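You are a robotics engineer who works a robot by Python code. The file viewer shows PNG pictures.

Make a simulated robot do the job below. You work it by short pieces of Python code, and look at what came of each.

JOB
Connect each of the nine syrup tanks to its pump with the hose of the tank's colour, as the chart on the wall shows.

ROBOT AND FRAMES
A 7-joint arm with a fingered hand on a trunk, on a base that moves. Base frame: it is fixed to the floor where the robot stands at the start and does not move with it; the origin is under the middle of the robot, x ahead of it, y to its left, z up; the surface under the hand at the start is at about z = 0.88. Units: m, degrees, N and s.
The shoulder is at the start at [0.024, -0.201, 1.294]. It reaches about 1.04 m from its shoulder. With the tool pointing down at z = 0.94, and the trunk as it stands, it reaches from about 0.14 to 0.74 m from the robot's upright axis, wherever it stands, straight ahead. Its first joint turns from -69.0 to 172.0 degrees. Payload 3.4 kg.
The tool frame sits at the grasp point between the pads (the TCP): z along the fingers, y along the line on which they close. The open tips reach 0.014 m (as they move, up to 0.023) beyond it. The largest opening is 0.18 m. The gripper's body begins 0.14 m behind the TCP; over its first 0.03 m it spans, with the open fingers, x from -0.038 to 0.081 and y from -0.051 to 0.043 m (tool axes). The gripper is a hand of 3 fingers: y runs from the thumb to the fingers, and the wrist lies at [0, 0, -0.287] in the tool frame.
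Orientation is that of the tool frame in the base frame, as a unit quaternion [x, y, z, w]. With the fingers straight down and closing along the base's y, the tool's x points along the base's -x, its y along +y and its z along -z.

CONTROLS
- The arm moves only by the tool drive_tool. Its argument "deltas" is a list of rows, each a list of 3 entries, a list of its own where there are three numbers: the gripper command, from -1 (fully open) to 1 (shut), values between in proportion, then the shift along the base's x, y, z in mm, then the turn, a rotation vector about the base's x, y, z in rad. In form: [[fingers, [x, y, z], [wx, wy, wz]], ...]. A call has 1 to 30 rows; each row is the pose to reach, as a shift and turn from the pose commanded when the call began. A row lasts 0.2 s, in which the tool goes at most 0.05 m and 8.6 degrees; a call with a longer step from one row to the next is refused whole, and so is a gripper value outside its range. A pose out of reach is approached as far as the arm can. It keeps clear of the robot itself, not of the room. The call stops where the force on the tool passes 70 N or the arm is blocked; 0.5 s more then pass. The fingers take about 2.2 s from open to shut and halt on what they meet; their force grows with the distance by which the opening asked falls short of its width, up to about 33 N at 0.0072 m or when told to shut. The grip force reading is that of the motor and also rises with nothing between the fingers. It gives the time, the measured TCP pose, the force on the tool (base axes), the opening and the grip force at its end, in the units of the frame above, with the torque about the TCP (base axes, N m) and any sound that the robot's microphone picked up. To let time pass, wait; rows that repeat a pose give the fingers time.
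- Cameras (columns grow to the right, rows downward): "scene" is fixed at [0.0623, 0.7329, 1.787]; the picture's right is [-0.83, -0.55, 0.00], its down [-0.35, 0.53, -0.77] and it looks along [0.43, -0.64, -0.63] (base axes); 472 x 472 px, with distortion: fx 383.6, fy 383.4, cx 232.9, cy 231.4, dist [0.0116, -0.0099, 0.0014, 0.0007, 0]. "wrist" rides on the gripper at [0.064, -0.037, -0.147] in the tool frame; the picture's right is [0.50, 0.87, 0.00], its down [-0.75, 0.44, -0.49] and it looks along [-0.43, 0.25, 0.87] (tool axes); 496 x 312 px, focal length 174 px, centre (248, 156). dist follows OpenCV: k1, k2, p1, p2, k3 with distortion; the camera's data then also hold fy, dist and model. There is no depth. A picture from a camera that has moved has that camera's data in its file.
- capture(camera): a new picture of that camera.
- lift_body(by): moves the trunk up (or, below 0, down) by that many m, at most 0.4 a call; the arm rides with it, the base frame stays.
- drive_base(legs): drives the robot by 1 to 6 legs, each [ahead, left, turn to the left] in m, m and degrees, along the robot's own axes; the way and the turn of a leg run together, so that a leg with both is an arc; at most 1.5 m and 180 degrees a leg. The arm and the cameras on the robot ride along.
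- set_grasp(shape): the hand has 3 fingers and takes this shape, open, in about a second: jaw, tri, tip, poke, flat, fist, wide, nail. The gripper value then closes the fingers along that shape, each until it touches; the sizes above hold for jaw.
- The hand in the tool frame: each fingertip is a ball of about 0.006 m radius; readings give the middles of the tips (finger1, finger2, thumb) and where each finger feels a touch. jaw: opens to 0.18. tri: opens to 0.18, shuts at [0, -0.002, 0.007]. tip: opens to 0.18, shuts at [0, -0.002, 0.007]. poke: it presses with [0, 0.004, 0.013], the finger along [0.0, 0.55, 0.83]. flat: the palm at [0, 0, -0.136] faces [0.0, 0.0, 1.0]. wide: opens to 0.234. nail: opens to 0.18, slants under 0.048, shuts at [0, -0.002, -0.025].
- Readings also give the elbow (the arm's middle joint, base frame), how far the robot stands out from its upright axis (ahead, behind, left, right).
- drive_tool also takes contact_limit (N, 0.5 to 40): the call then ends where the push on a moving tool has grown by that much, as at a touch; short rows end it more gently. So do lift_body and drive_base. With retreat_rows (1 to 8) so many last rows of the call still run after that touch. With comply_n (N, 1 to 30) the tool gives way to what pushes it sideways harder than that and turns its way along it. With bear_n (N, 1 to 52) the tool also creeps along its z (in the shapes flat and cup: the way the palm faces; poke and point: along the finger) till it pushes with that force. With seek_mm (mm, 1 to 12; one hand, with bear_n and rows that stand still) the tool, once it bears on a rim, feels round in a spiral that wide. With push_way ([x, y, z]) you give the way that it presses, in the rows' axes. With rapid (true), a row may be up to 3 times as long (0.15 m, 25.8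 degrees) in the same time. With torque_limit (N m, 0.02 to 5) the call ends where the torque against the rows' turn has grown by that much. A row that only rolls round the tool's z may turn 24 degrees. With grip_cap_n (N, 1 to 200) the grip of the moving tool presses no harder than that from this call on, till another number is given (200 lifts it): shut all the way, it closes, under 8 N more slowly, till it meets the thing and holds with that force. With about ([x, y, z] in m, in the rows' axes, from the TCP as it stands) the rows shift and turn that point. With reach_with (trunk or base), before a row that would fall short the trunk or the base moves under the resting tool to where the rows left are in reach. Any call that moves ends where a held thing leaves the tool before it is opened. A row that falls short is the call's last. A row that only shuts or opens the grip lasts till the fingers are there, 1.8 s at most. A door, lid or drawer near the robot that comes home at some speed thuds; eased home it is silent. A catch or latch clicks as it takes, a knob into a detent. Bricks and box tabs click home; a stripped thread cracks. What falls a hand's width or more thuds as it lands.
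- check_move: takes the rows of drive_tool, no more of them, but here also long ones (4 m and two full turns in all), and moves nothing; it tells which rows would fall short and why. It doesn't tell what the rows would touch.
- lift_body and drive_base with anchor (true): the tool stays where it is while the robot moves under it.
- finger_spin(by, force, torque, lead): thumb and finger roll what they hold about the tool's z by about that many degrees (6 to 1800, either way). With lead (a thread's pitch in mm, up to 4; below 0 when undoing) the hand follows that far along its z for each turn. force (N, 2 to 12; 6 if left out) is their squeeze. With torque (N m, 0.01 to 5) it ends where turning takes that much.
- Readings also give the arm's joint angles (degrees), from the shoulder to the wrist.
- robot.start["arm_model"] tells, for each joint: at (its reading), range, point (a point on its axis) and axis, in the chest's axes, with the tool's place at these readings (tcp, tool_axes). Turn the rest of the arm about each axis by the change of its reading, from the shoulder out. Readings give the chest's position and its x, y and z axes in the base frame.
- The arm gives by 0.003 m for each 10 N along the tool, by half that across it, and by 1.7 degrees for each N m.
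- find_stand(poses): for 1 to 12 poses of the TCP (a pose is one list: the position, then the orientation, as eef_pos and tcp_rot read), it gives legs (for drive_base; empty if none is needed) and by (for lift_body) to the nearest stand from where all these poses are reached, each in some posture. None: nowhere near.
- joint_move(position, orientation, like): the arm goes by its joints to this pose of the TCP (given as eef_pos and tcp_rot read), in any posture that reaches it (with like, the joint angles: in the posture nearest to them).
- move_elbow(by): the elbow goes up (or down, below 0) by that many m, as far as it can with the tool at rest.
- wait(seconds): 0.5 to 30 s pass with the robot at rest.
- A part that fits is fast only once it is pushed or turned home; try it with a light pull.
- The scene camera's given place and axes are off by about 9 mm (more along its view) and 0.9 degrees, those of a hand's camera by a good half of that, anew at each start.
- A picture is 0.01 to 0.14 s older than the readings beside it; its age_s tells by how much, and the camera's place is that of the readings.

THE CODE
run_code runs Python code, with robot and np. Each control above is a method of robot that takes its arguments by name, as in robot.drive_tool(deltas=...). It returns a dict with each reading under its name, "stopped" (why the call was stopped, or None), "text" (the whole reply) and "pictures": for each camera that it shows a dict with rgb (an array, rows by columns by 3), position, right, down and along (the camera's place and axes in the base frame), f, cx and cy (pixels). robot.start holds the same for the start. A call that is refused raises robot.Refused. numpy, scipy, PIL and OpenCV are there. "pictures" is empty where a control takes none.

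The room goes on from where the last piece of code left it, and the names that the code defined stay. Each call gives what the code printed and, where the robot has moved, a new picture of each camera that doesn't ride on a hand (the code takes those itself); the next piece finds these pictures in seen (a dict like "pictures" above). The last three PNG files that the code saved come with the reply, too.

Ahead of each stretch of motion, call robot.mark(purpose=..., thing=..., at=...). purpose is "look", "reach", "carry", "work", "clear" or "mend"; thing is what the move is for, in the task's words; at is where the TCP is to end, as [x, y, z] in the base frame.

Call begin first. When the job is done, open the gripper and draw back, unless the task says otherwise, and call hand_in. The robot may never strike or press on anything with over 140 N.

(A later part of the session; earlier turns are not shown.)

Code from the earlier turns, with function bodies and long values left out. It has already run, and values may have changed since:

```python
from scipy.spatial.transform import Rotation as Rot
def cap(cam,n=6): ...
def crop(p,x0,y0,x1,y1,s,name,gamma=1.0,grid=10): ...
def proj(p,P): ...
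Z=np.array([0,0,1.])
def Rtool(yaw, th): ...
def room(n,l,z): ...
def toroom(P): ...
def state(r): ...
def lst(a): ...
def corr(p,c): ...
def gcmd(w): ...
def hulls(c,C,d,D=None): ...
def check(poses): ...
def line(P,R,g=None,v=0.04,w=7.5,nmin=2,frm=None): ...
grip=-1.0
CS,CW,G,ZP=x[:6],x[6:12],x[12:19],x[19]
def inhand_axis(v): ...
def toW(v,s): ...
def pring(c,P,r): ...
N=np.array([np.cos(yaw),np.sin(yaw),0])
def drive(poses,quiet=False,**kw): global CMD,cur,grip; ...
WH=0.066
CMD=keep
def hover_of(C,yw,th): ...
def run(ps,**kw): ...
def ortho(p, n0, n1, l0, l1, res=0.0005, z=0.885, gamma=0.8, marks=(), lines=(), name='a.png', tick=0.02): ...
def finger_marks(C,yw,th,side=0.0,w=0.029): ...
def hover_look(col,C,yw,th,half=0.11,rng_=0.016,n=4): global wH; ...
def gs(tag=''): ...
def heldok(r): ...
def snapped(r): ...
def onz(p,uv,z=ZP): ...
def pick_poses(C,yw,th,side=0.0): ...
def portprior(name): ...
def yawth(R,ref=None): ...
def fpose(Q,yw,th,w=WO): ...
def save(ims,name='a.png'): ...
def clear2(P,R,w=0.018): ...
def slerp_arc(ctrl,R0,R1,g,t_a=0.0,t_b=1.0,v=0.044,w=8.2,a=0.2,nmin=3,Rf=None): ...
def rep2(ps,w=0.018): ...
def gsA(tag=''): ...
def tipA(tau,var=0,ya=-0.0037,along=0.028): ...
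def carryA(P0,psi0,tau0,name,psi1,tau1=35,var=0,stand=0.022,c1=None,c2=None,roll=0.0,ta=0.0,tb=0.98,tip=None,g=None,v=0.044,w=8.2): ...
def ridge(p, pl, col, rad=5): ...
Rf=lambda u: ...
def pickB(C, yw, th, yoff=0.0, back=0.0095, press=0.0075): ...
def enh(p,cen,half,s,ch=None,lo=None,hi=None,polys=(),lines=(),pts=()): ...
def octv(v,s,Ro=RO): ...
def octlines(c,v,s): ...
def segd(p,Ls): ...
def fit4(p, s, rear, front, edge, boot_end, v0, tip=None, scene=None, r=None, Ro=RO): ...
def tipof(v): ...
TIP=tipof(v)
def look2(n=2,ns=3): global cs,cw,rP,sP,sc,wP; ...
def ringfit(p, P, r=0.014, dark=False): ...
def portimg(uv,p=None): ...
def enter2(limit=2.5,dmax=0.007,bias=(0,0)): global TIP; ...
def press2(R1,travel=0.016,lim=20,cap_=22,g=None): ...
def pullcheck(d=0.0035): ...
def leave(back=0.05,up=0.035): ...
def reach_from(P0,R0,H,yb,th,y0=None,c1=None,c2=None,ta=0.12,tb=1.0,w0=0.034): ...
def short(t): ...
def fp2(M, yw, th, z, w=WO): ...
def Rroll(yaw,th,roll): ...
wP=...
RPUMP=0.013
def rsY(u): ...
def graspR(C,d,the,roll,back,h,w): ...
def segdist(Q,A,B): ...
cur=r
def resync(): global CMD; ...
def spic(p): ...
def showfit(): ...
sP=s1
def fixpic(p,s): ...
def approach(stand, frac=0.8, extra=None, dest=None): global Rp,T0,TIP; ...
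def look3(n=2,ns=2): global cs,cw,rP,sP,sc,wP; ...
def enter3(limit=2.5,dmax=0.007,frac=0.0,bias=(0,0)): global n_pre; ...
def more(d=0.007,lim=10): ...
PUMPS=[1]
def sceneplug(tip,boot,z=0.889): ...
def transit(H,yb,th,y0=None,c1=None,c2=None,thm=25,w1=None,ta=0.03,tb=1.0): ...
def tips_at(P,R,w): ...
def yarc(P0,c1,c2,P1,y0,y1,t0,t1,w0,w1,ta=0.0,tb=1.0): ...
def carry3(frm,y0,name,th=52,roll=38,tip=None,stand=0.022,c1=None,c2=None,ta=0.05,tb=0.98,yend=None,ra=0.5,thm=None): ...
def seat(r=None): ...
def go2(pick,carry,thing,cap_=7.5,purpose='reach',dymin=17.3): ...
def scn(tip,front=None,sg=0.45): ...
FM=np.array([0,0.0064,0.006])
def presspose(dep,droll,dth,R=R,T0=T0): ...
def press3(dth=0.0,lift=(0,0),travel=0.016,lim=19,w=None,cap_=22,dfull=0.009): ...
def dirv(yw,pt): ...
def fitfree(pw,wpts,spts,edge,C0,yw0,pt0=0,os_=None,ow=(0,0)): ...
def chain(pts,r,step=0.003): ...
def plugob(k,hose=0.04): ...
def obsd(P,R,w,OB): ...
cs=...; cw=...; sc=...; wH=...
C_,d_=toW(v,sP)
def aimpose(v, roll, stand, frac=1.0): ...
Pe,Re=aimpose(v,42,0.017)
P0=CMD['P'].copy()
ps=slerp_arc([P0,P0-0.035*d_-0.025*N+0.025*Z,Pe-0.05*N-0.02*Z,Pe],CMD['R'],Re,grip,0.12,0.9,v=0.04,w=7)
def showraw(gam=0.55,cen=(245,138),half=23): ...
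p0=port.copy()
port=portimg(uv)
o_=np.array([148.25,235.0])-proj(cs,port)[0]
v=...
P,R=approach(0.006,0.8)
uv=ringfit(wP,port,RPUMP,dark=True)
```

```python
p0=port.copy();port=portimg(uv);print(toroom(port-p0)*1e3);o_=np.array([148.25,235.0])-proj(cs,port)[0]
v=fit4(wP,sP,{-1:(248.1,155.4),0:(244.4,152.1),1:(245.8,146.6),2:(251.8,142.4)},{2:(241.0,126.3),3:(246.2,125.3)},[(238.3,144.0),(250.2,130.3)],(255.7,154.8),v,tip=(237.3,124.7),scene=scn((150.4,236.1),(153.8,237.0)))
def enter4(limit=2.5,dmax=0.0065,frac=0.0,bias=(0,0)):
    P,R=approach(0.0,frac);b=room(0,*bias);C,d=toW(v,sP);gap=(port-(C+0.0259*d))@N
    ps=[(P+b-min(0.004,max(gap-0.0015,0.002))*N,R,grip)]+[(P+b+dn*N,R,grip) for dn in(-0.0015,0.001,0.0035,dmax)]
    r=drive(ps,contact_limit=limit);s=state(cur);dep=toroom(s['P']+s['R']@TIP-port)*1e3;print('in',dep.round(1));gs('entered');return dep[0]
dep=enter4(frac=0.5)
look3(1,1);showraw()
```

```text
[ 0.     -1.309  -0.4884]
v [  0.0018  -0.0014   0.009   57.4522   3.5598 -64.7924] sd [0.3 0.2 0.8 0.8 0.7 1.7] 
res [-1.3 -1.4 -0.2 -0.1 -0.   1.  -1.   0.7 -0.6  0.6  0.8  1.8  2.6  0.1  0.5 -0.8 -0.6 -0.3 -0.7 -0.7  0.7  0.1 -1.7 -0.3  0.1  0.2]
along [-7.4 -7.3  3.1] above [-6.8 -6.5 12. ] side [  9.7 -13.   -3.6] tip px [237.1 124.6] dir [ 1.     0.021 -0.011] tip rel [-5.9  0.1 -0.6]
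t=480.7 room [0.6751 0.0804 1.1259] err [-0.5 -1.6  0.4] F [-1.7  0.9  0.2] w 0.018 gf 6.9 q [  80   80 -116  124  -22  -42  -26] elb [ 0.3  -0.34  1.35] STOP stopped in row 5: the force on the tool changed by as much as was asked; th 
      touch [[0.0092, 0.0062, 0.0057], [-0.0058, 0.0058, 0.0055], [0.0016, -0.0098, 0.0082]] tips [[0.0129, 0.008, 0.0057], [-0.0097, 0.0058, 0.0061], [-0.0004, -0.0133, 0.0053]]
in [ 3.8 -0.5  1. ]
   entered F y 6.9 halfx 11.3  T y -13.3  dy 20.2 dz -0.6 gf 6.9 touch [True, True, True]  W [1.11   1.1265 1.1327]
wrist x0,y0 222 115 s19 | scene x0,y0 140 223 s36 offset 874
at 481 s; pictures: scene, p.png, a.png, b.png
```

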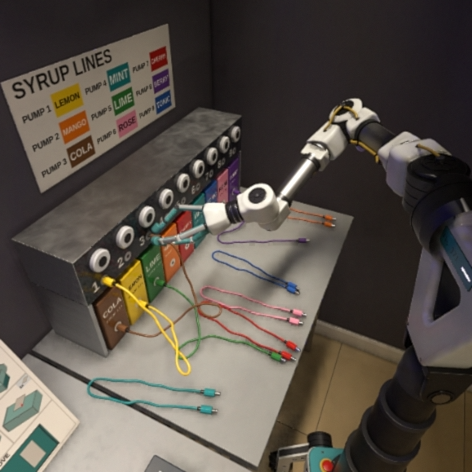

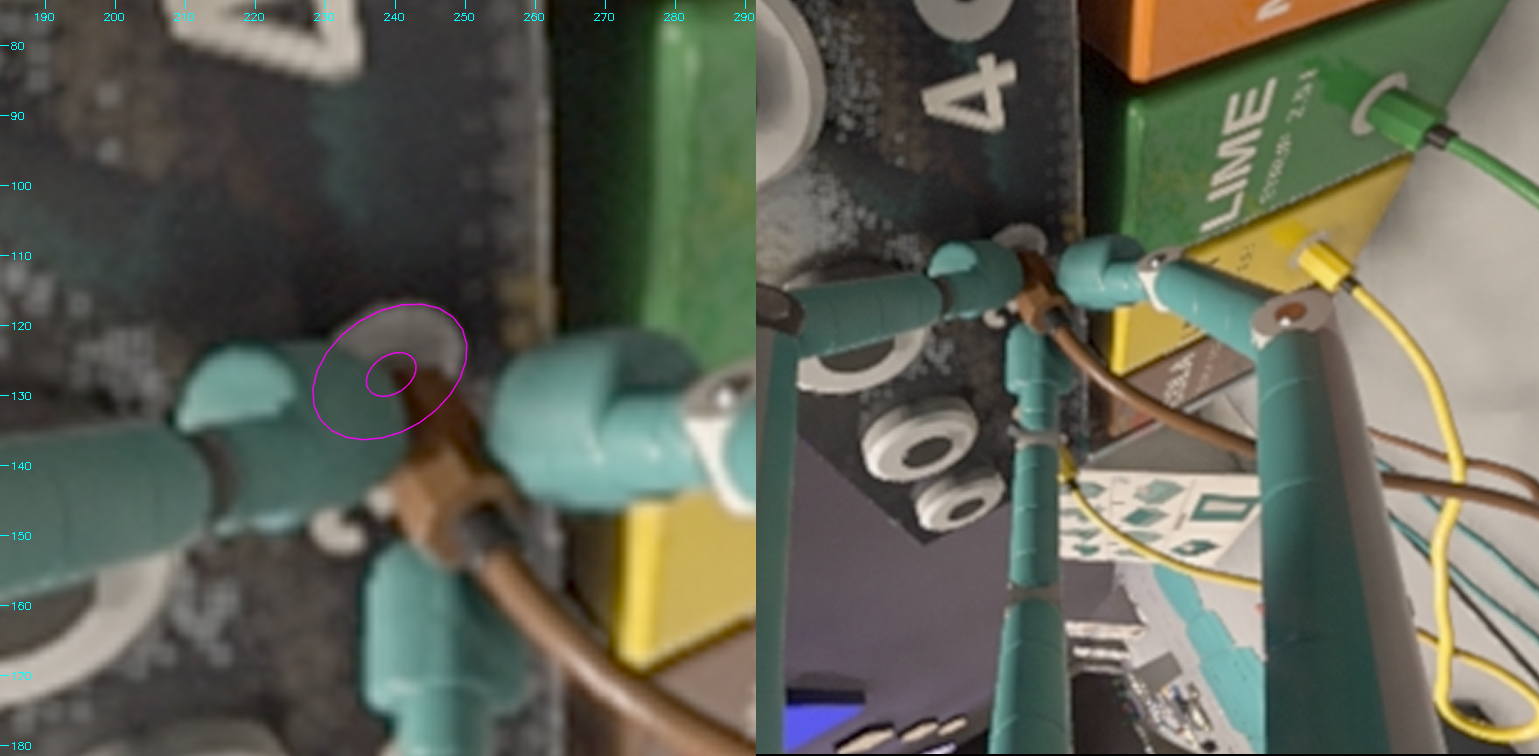

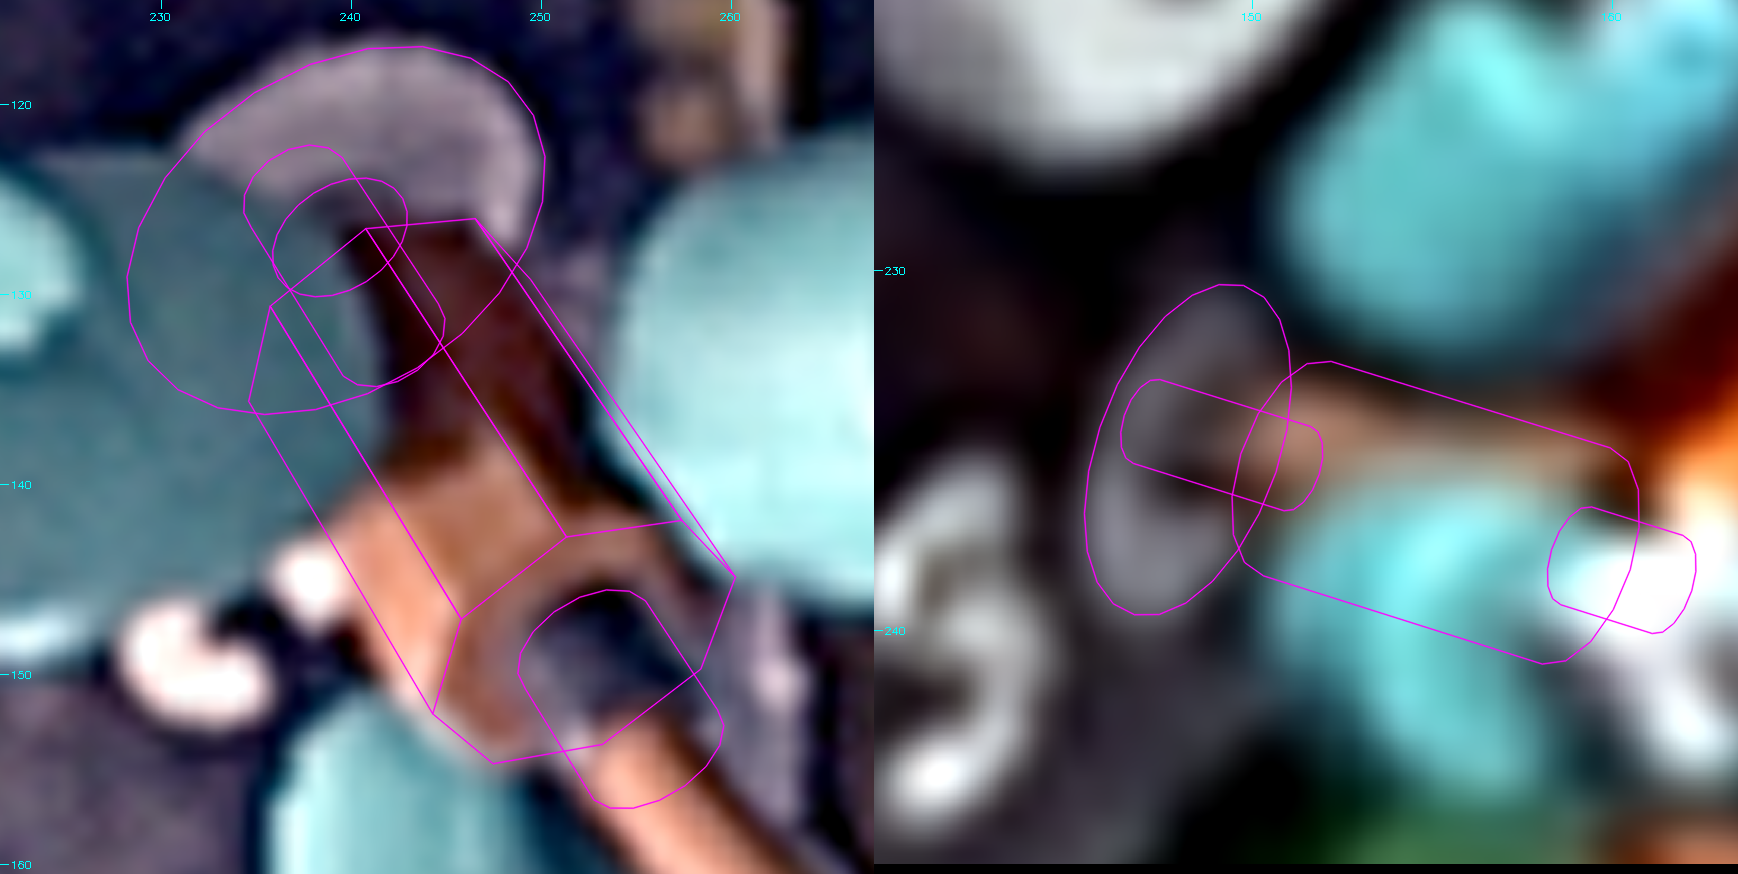

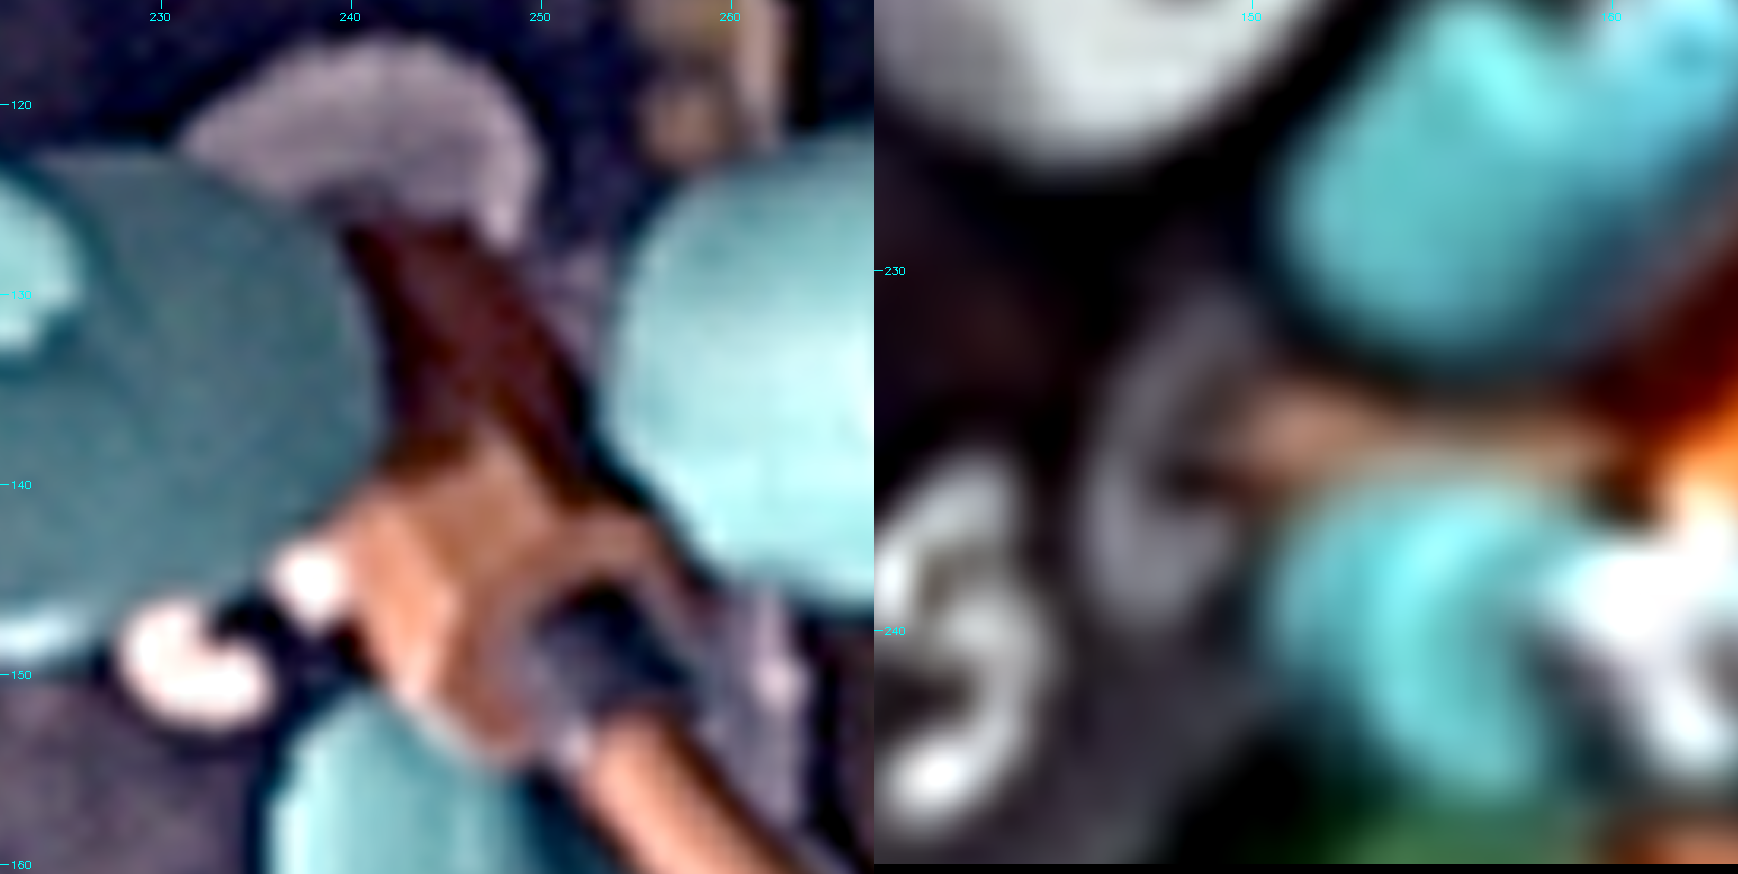

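```python
robot.mark(purpose='work',thing='press brown plug home in pump 3',at=lst(CMD['P']+0.011*N))
r=press3(dth=0,lift=(0,-0.0007),travel=0.017,lim=19,w=0.012)
if not snapped(r) and heldok(r): r=more();print(r.get('heard'))
look3(1,2)
```

```text
clear [[0.0093, 0.0092], [0.007, 0.0089], [0.004, 0.009], [0.001, 0.0091], [-0.002, 0.009]]
t=482.7 room [0.6843 0.0799 1.1256] err [-8.3 -2.1  0.8] F [-15.7  -2.    1.9] w 0.02 gf 21.8 q [  80   79 -115  122  -21  -40  -26] elb [ 0.3  -0.34  1.35]  
      touch [[0.0095, 0.0076, 0.0058], [-0.0061, 0.0072, 0.0046], [0.0019, -0.0088, 0.0078]] tips [[0.0111, 0.009, 0.0055], [-0.009, 0.0068, 0.0058], [-0.0001, -0.0104, 0.0032]]
fingers went [ 9.2 -0.5 -0.3] None
   pressed F y 7.9 halfx 10.1  T y -10.4  dy 18.3 dz -2.5 gf 21.8 touch [True, True, True]  W [1.1103 1.1252 1.1311]
t=484.0 room [0.6896 0.0804 1.1262] err [-10.1  -1.6   1.4] F [-17.8  -4.2   3.4] w 0.0205 gf 21.8 q [  80   79 -115  121  -20  -39  -26] elb [ 0.3  -0.34  1.35]  HEARD snap
      touch [[0.0093, 0.009, 0.0054], [-0.0058, 0.0067, 0.0058], [0.0035, -0.0081, 0.0081]] tips [[0.0118, 0.0111, 0.006], [-0.0085, 0.0081, 0.0055], [-0.0001, -0.008, 0.0028]]
   more F y 9.6 halfx 10.1  T y -8.0  dy 17.6 dz -3.0 gf 21.8 touch [True, True, True]  W [1.1089 1.1247 1.1303]
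snap
at 484 s; pictures: scene, p.png, a.png
```

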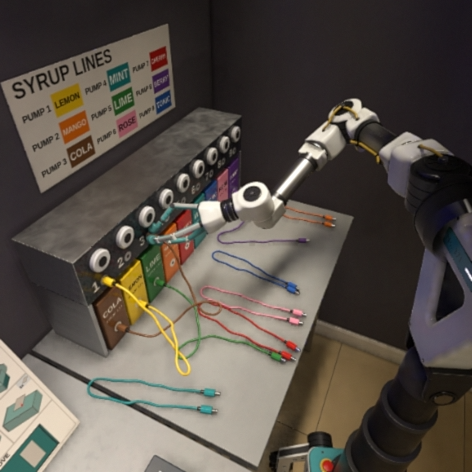

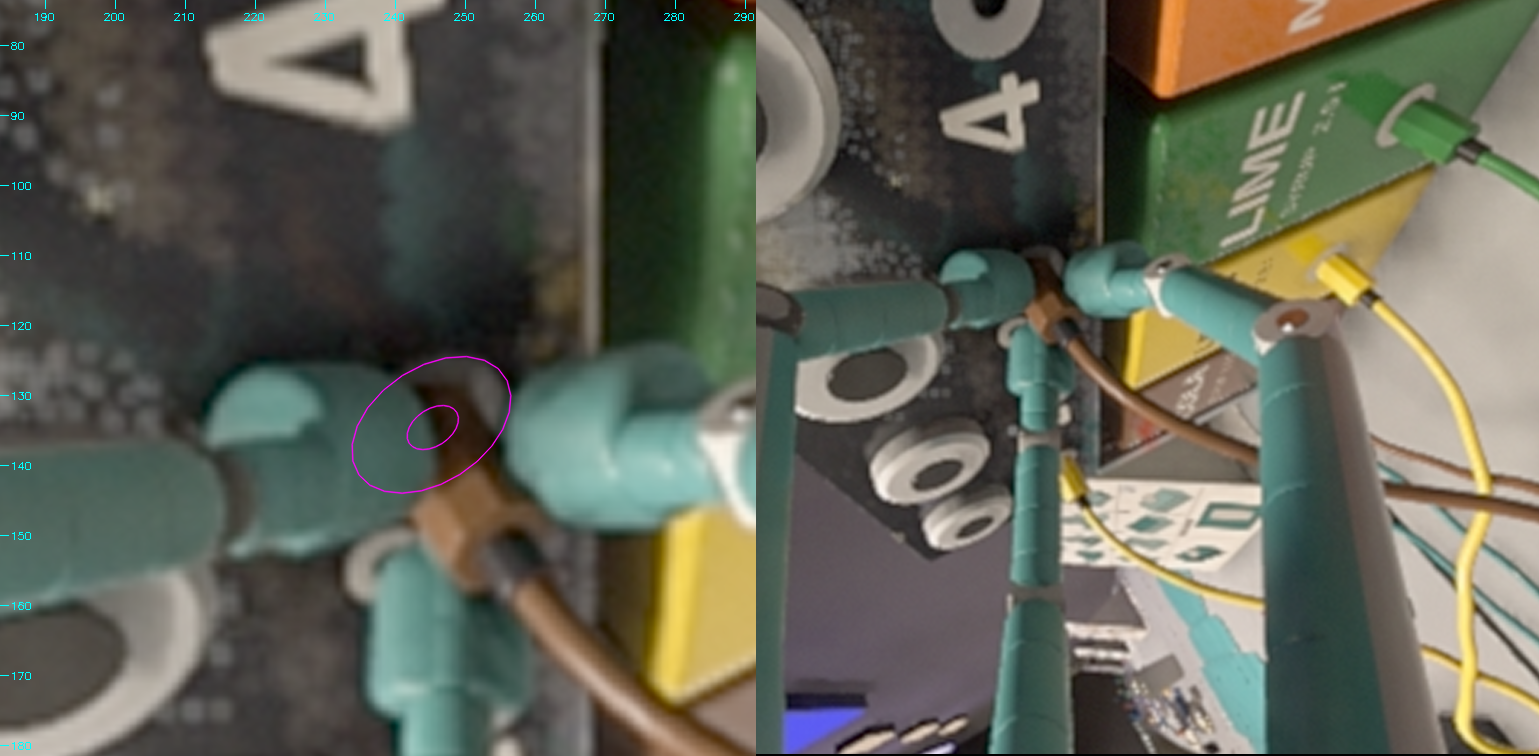

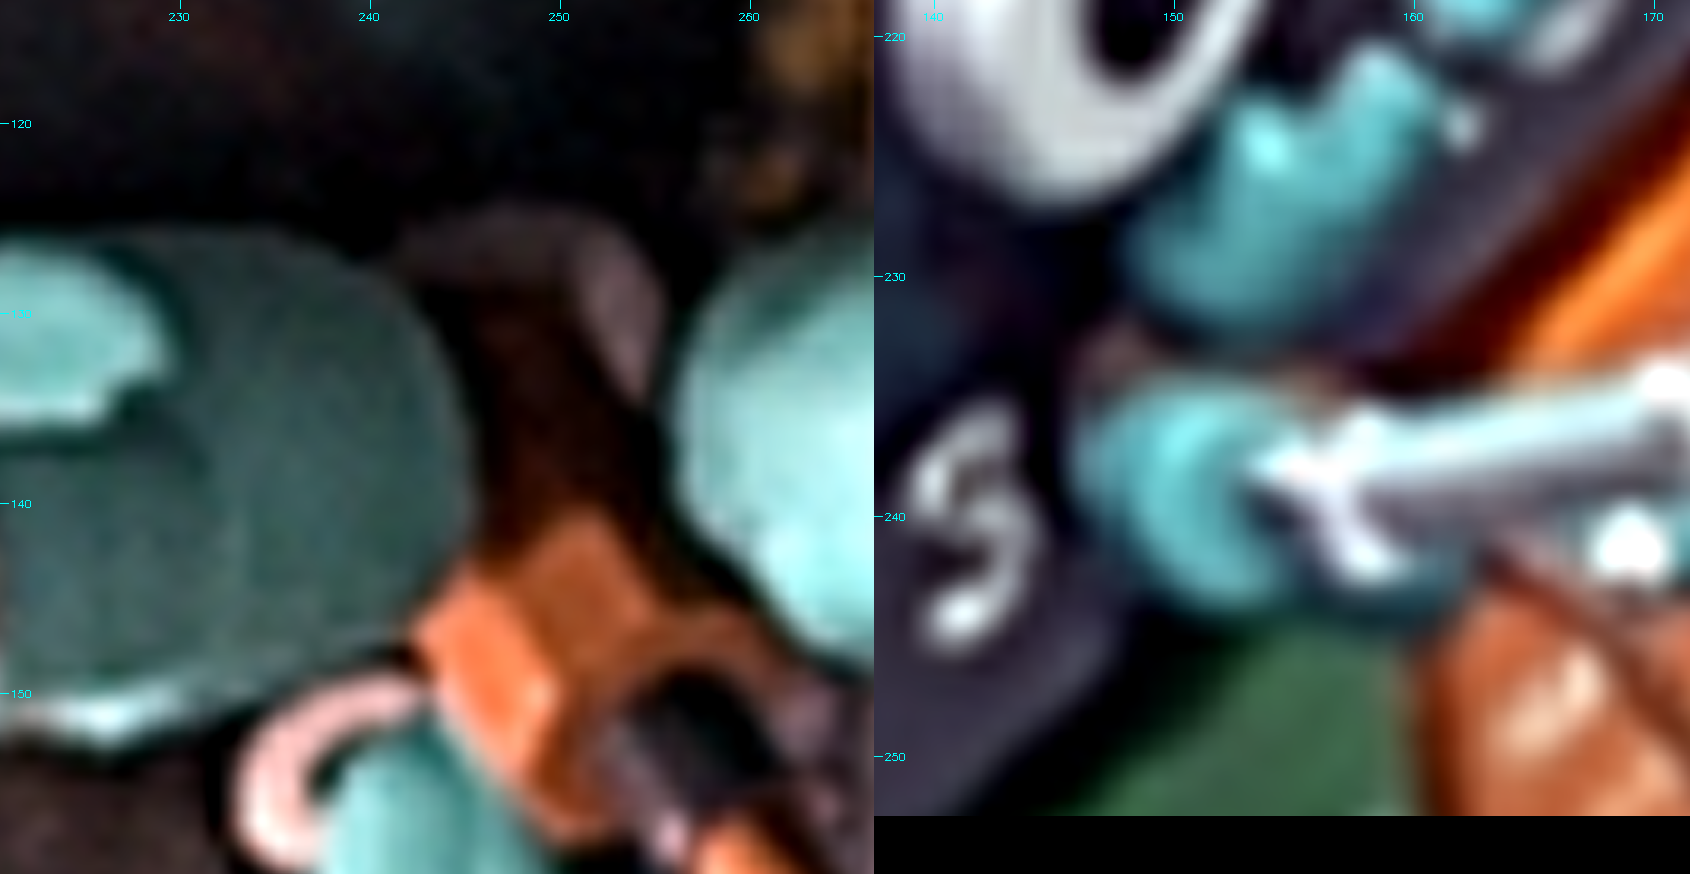

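```python
robot.mark(purpose='work',thing='check brown plug in pump 3 with a light pull',at=lst(state(cur)['P']))
F=pullcheck(0.002);gs('pulled')
def away(H,yb,th,c1=None,c2=None,thm=30,back=0.045,wopen=0.034,y0=None):
    # open, slide back off the plug along the fingers, and flow into the way to the next hover
    s=state(cur);R0=CMD['R'];P0=CMD['P']+((s['P']-CMD['P'])@N)*N;g=gcmd(wopen);zt=R0[:,2]
    y,t0=yawth(R0,370 if y0 is None else y0);c1=-0.09*zt+room(-0.04,0,0.02) if c1 is None else c1;c2=room(0,0,0.10) if c2 is None else c2
    dR=Rot.from_matrix(R0@Rtool(y,t0).T).as_rotvec()
    Rf=lambda u:Rot.from_rotvec(dR*max(0,1-2*u)).as_matrix()@Rtool(y+(yb-y)*u,(1-u)**2*t0+2*u*(1-u)*(2*thm-(t0+th)/2)+u*u*th)
    P1=P0-0.012*zt
    return [(P0,R0,g),(P0-0.003*zt,R0,g),(P1,R0,g)]+slerp_arc([P1,P1+c1,H+c2,H],R0,Rf(1),lambda t:gcmd(wopen+(WH-wopen)*np.clip((t-0.3)/0.4,0,1)),0.08,1.0,v=0.046,w=8.4,a=0.1,Rf=Rf)
Cc,yc=room(0.2655,0.0675,ZP),187
H,Rh=hover_of(Cc,yc,47)
ps=away(H,yc,47,c1=room(-0.16,-0.04,0.06),c2=room(0.10,0,0.10))
rep2(ps[3:],0.05);print(len(ps),[tuple(toroom(P).round(2).tolist()) for P,R,g in ps[::3]],yawth(CMD['R'],370))
```

```text
pull: F [1.1 0.4 2.1] went back mm 1.7 None None
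   pulled F y 7.5 halfx 10.2  T y -10.2  dy 17.7 dz -1.6 gf 22.0 touch [True, True, True]  W [1.1105 1.1258 1.1304]
rows 33 clear face/head/table/wall [0.001 0.003 0.036 0.551] | every row is in reach
36 [(0.69, 0.08, 1.12), (0.68, 0.08, 1.13), (0.64, 0.07, 1.14), (0.59, 0.06, 1.14), (0.55, 0.06, 1.14), (0.51, 0.06, 1.12), (0.47, 0.06, 1.1), (0.43, 0.06, 1.07), (0.39, 0.06, 1.04), (0.35, 0.06, 1.01), (0.32, 0.07, 0.98), (0.29, 0.07, 0.95)] (np.float64(373.68410969998195), np.float64(68.16841530568948))
at 485 s; pictures: scene
```

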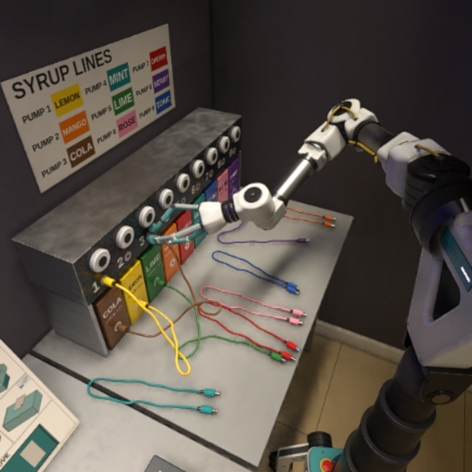

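```python
def pull2(d=0.003):
    n0=state(cur)['P']@N;P=CMD['P'].copy()
    r=drive([(P-d/2*N,CMD['R'],grip),(P-d*N,CMD['R'],grip),(P-d*N,CMD['R'],grip)],quiet=True)
    F=toroom(np.array(r['ft_force']));print('pull: F',F.round(1),'went back mm',round((n0-state(r)['P']@N)*1e3,1),r.get('heard'),r['stopped']);return F[0]
F=pull2(0.003)
if F>3:
    PUMPS.append(3)
    ps=away(H,yc,47,c1=room(-0.16,-0.04,0.06),c2=room(0.10,0,0.10))
    robot.mark(purpose='clear',thing='brown plug in pump 3',at=lst(ps[5][0]))
    robot.mark(purpose='reach',thing='red (cherry) hose plug',at=lst(pick_poses(Cc,yc,47)[0]))
    r=run(ps);print(cur['joint angles'],cur['elbow'])
    a=hover_look('r',Cc,yc,47,n=3);sc=cap('scene',3);cs=corr(sc,CS);crop(sc,70,190,330,430,5,'s.png',0.8,grid=0)
```

```text
pull: F [6.  0.2 1.9] went back mm 0.9 None None
t=495.8 room [0.3324 0.0636 0.9876] err [ 0.  -1.7  1.5] F [-0.5 -1.  -0.4] w 0.066 gf 0.2 q [  87   51 -108  123  110  -89   63] elb [ 0.43 -0.19  1.36]  
t=497.3 room [0.2849 0.0658 0.9405] err [-1.6 -1.   0.7] F [-0.2 -0.3  0.2] w 0.066 gf 0.0 q [  79   58 -110  118  119  -77   72] elb [ 0.4  -0.23  1.33]  
[78.8, 58.0, -109.5, 117.6, 118.8, -76.6, 71.7] [0.4288, -0.171, 1.3282]
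(array([0.2598, 0.1268, 0.8881]), np.float64(176.1801878594461), 26) [0.276  0.0858 0.8881]
at 497 s; pictures: scene, a.png, s.png
```

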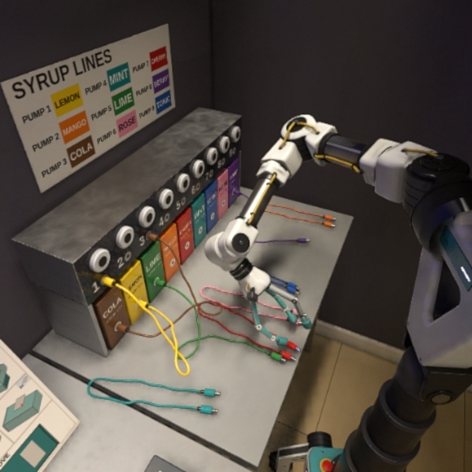

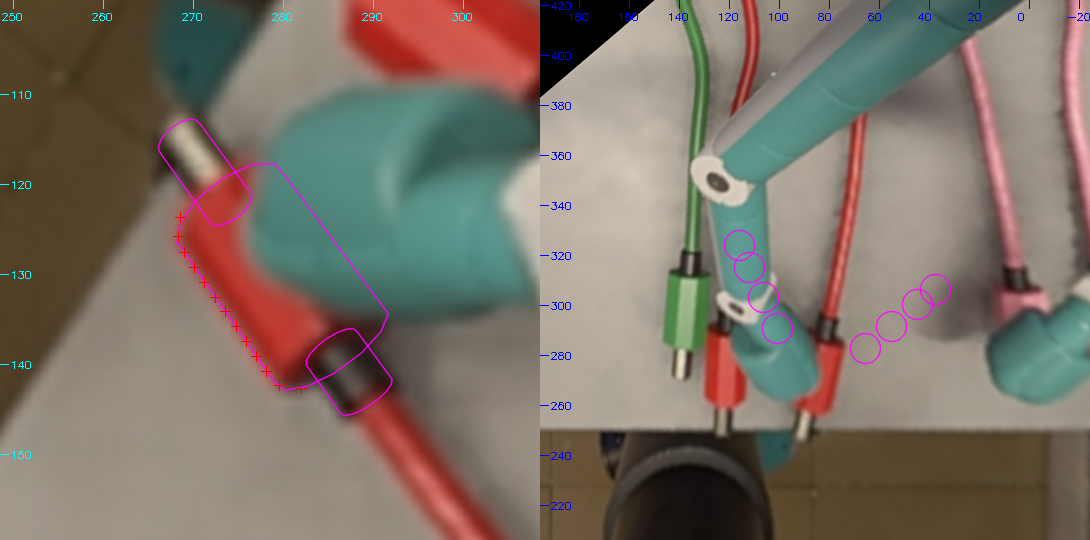

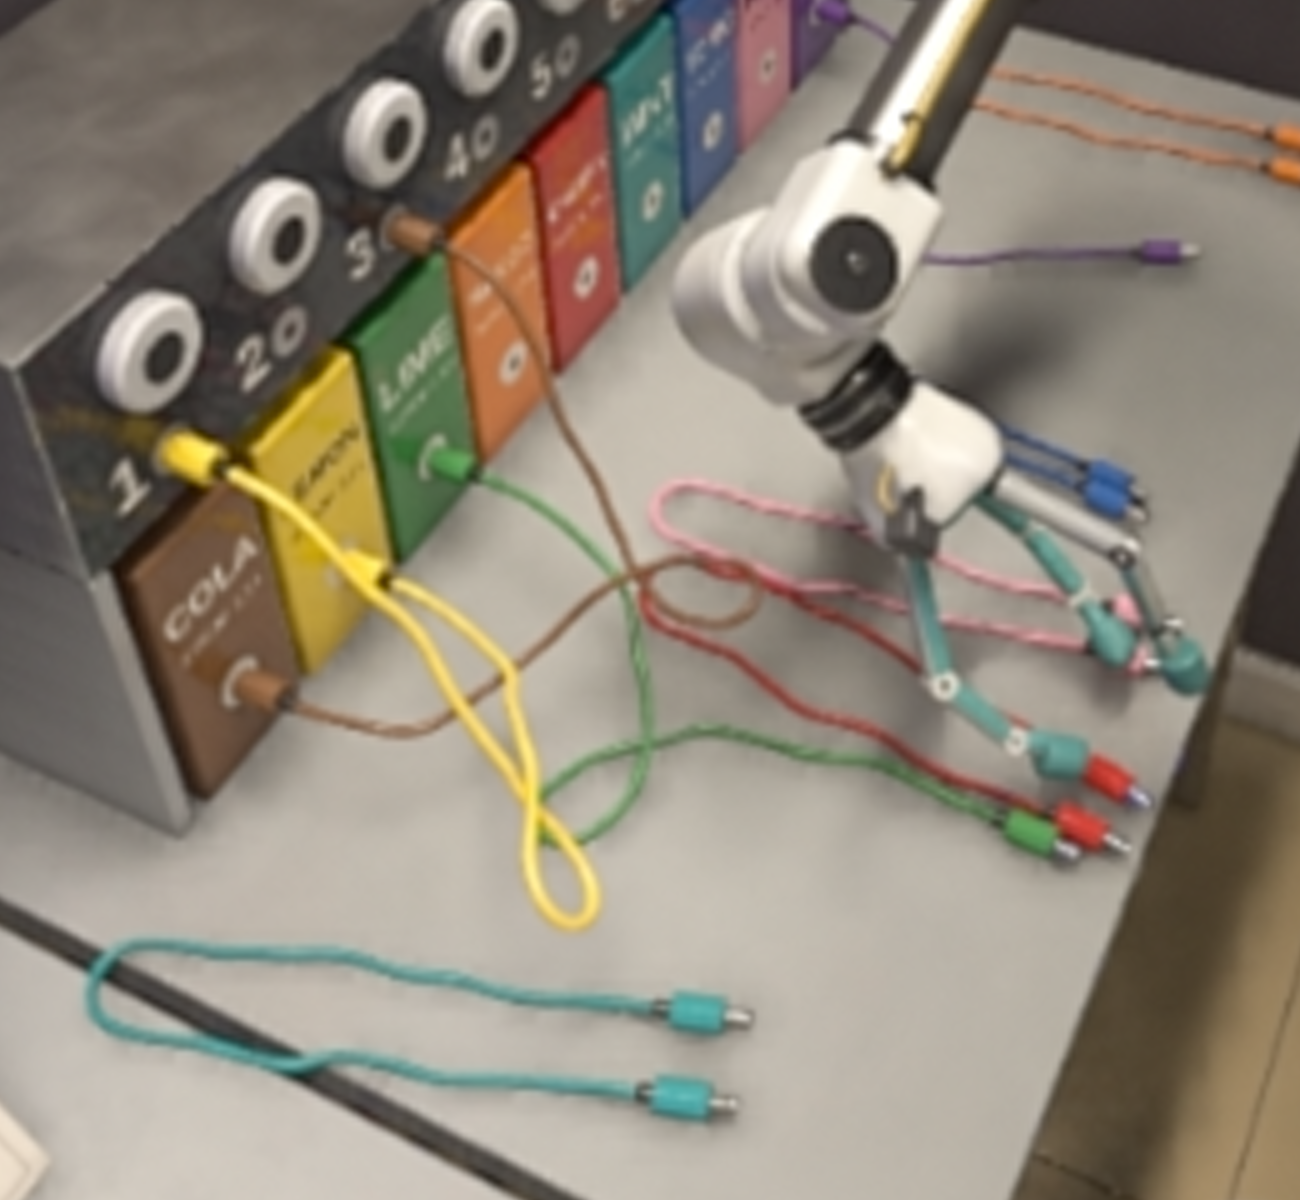

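```python
o1=ortho(wH,0.24,0.50,-0.07,0.15,res=0.0003,z=0.8835,marks=finger_marks(a[0],a[1]+2,46),name=None,tick=0.01)
o2=ortho(sc,0.24,0.66,-0.18,0.18,res=0.0005,z=0.8835,name=None)
save([o1,o2],'a.png')
```

```text
at 497 s; pictures: a.png
```

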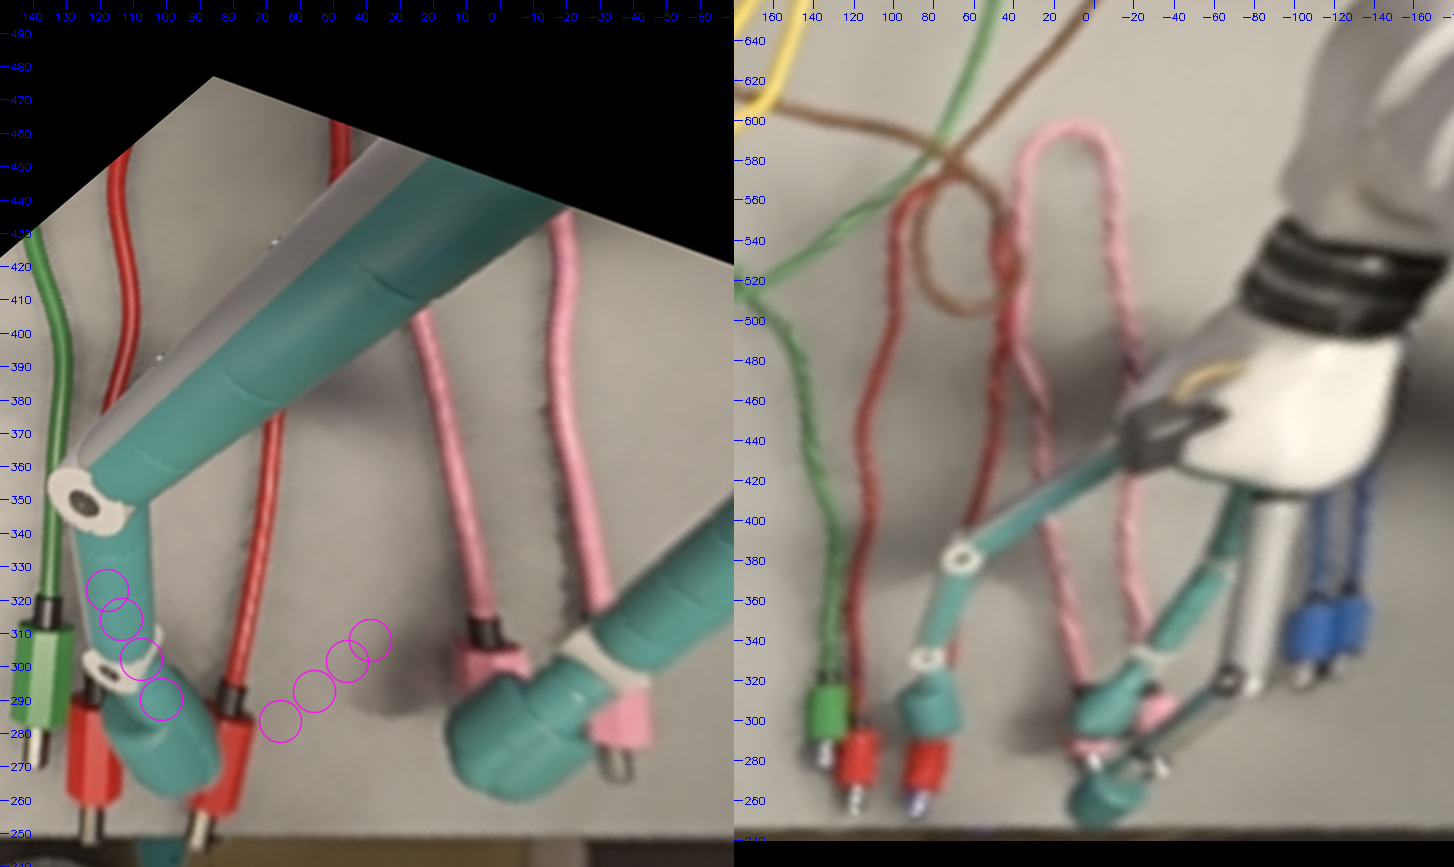

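```python
Cc,yc=a[0],a[1]
app,clo=pickB(Cc,yc,46,yoff=3)
WC=0.0146
def hop(frm,Q,yw,th,h=0.016,zt=0.8942):
    P1,R1=fpose(np.r_[Q[:2],zt],yw,th,WC);P0=frm['P'];d=P1-P0;d[2]=0
    return slerp_arc([P0,P0+(h+0.012)*Z+0.08*d,P1+(h-0.002)*Z-0.12*d,P1],frm['R'],R1,frm['g'],0.15,0.85,v=0.03,w=7,a=0.2,nmin=5)
Qs=room(0.382,0.0180,0);ys=203
frm=dict(P=clo[-1][0],R=clo[-1][1],g=clo[-1][2]);hp=hop(frm,Qs,ys,46)
print(len(hp),[round((P+R@FM)[2],4) for P,R,g in hp]);t=check(app+clo+hp);print(short(t))
if 'every row' in t:
    ok=go2(app+clo,hp,'red (cherry) hose plug')
    wP,sP=fixpic(cap('wrist',2),state(cur));rP=cur;cw=corr(wP,CW)
    save([enh(wP,(246,138),30,14,lines=[(proj(cw,room(0.32,0.0055,0.8835))[0],proj(cw,room(0.42,0.0258,0.8835))[0])]),crop(wP,130,30,420,312,3,None,0.8,grid=0)],'a.png')
```

```text
7 [np.float64(0.8884), np.float64(0.8983), np.float64(0.9039), np.float64(0.9053), np.float64(0.9029), np.float64(0.8978), np.float64(0.8953)]
every row is in reach
t=500.2 room [0.2844 0.085  0.895 ] err [0.1 1.1 2.8] F [-0.7 -0.9  6.3] w 0.0202 gf 7.4 q [  74   57 -110  115  116  -68   74] elb [ 0.4  -0.23  1.31]  
      touch [[0.0077, 0.004, 0.0061], [-0.0078, 0.0036, 0.0059], [0.0002, -0.0107, 0.0091]] tips [[0.0125, 0.0045, 0.006], [-0.0119, 0.0036, 0.0064], [-0.0002, -0.0135, 0.0066]]
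   closed F y 4.0 halfx 12.2  T y -13.5  dy 17.6 dz 0.4 gf 7.4 touch [True, True, True]  W [0.8876 0.8879 0.9002]
contact z [-0.1  0.3  8.5]
SEAT DOUBTFUL
at 500 s; pictures: scene, a.png
```

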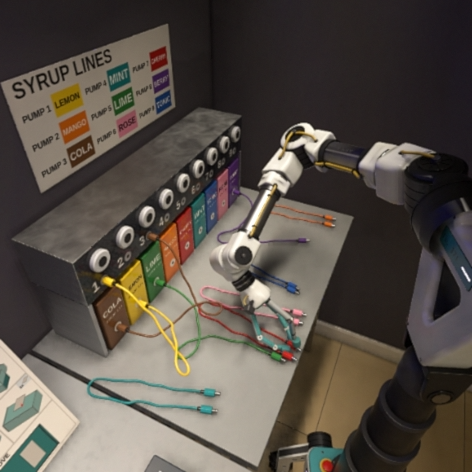

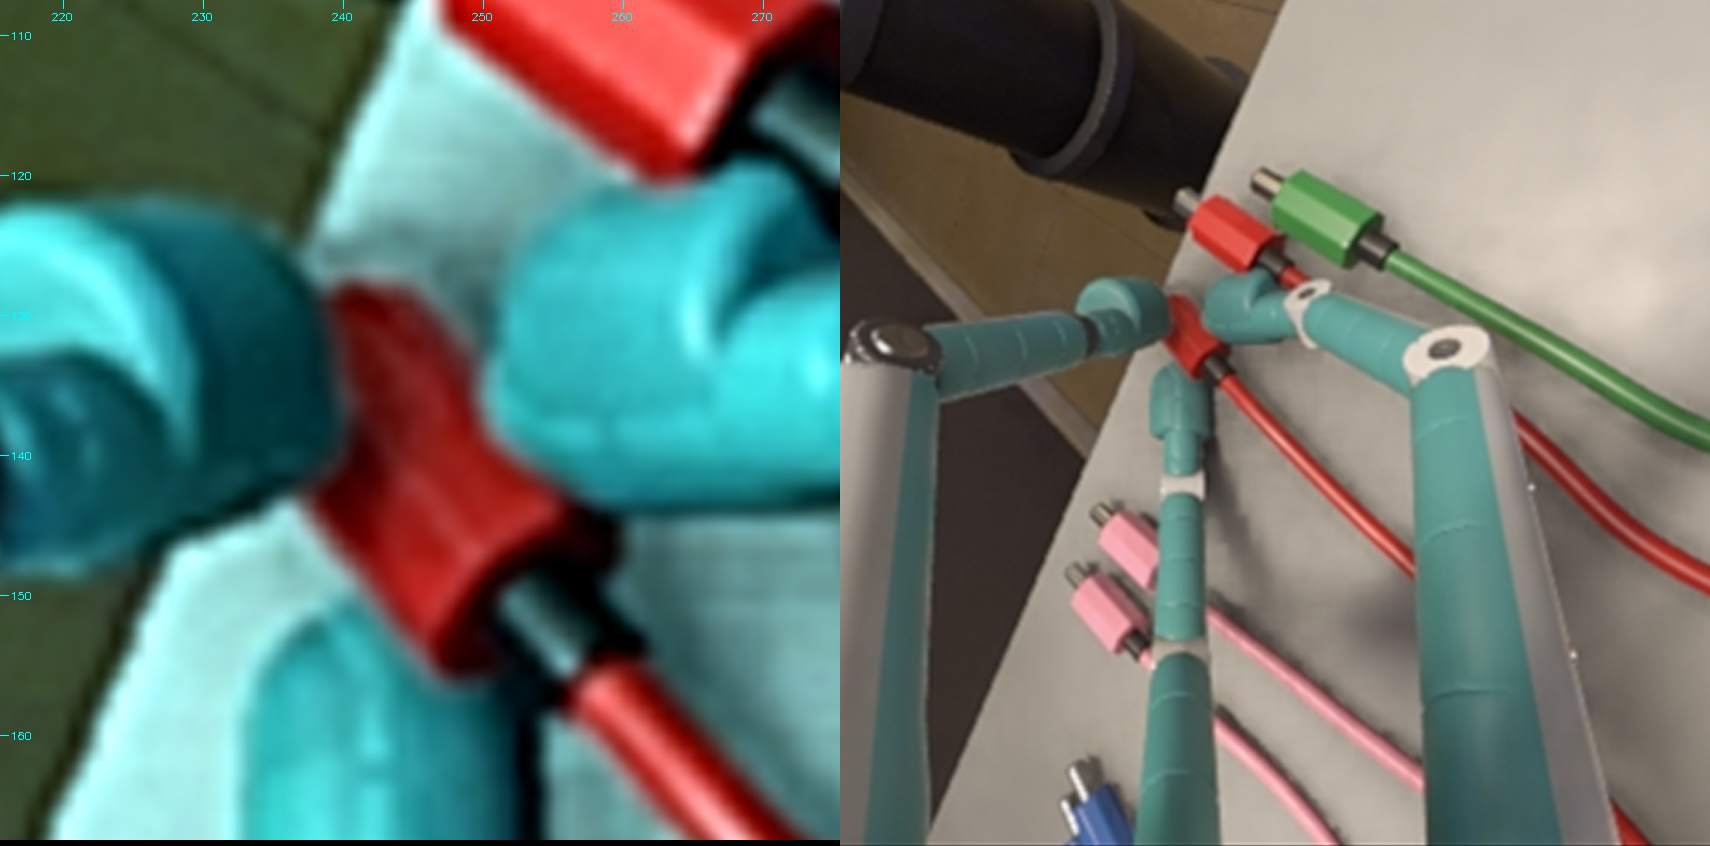

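```python
robot.mark(purpose='carry',thing='red (cherry) hose plug, onto a hose to deepen the grip',at=lst(hp[-1][0]))
r=run(hp);gs('hop');print(seat())
wP,sP=fixpic(cap('wrist',2),state(cur));rP=cur;cw=corr(wP,CW)
save([enh(wP,(246,138),30,14,lines=[(proj(cw,room(0.32,0.0055,0.8835))[0],proj(cw,room(0.42,0.0258,0.8835))[0])]),crop(wP,130,30,420,312,3,None,0.8,grid=0)],'a.png')
```

```text
t=502.2 room [0.3802 0.0178 0.9042] err [-2.  -0.3  0.2] F [0.  0.1 0.4] w 0.0193 gf 7.6 q [  78   50 -111   98  115  -89   50] elb [ 0.42 -0.18  1.31]  
      touch [[0.0081, 0.0038, 0.0061], [-0.0078, 0.0039, 0.0059], [-0.0002, -0.0068, 0.0077]] tips [[0.0111, 0.0054, 0.0058], [-0.0119, 0.0036, 0.0064], [0.0, -0.0115, 0.0041]]
   hop F y 4.5 halfx 11.5  T y -11.5  dy 16.0 dz -2.0 gf 7.6 touch [True, True, True]  W [0.8963 0.8972 0.9096]
[ 9.2  9.3 15.7]
at 502 s; pictures: scene, a.png
```

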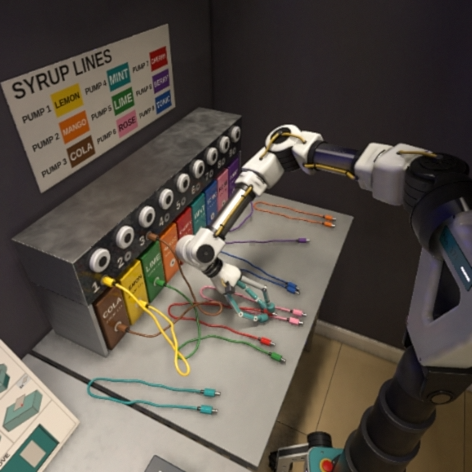

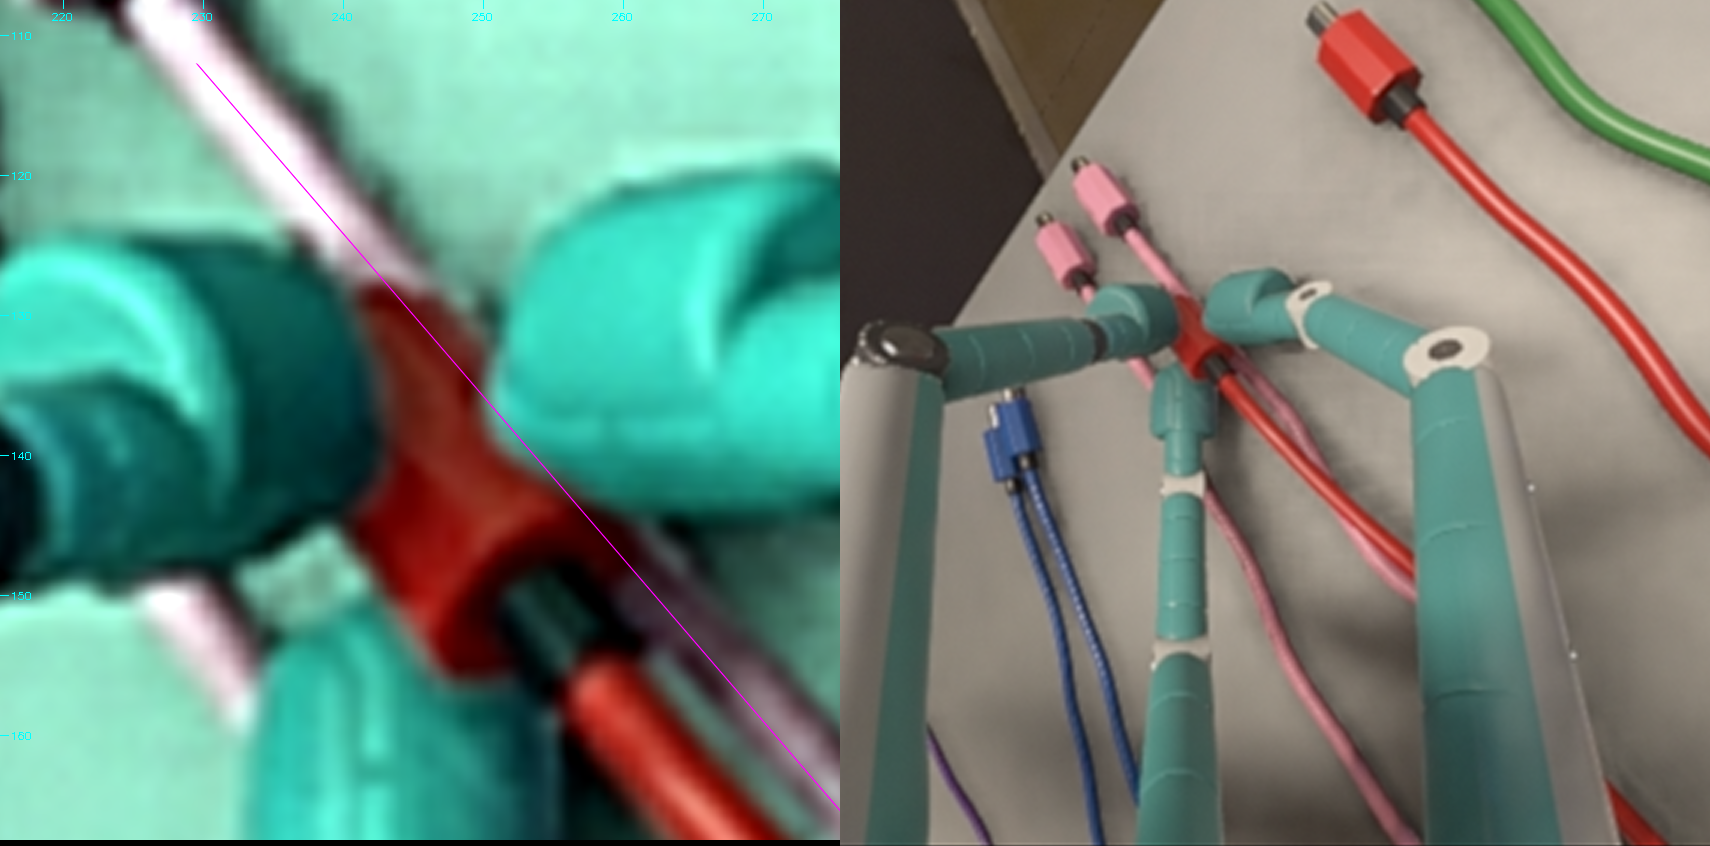

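```python
port=portprior('cherry')
v=fit4(wP,sP,{0:(246.9,155.2),1:(248.0,149.3),2:(253.4,144.6)},{2:(241.6,128.2),3:(246.2,128.2)},[(240.9,145.4)],(258.7,156.1),[0,0.0,0.012,50,0])
C_,d_=toW(v,sP);print(toroom(C_),toroom(d_))
hs=np.array([toroom(onz(wP,uv,0.8835)) for uv in[(240.3,124.6),(243.5,127.5),(267,155),(271.5,160)]]);print(hs)
print('hose l at plug',np.interp(toroom(C_)[0],hs[:,0],hs[:,1]))
save([enh(wP,(246,139),22,19,lines=octlines(cw,v,sP),polys=hulls(cw,C_,d_)[1:])],'a.png')
```

```text
v [ -0.       0.0009   0.0104  52.1154   2.7015 -64.6041] sd [0.6 0.4 1.4 1.6 1.2 3.1] 
res [-0.6 -2.   0.6  0.3  0.4  0.8 -0.9  1.4  1.1 -0.8 -1.  -0.3 -0.2 -1.3  0.8  0.1 -0.2]
along [-5.9 -5.5  2.6] above [-0.7  0.3 13.7] side [ 10.2 -12.9  -1.3] tip px [236.3 126.4] dir [-0.974 -0.202 -0.106] tip rel [-357.1  105.4  -46.6]
[0.3736 0.0162 0.8966] [-0.9736 -0.2022 -0.1061]
[[0.3437 0.0102 0.8835]
 [0.3495 0.0121 0.8835]
 [0.3929 0.0207 0.8835]
 [0.4    0.0223 0.8835]]
hose l at plug 0.0168652766574868
at 502 s; pictures: a.png
```

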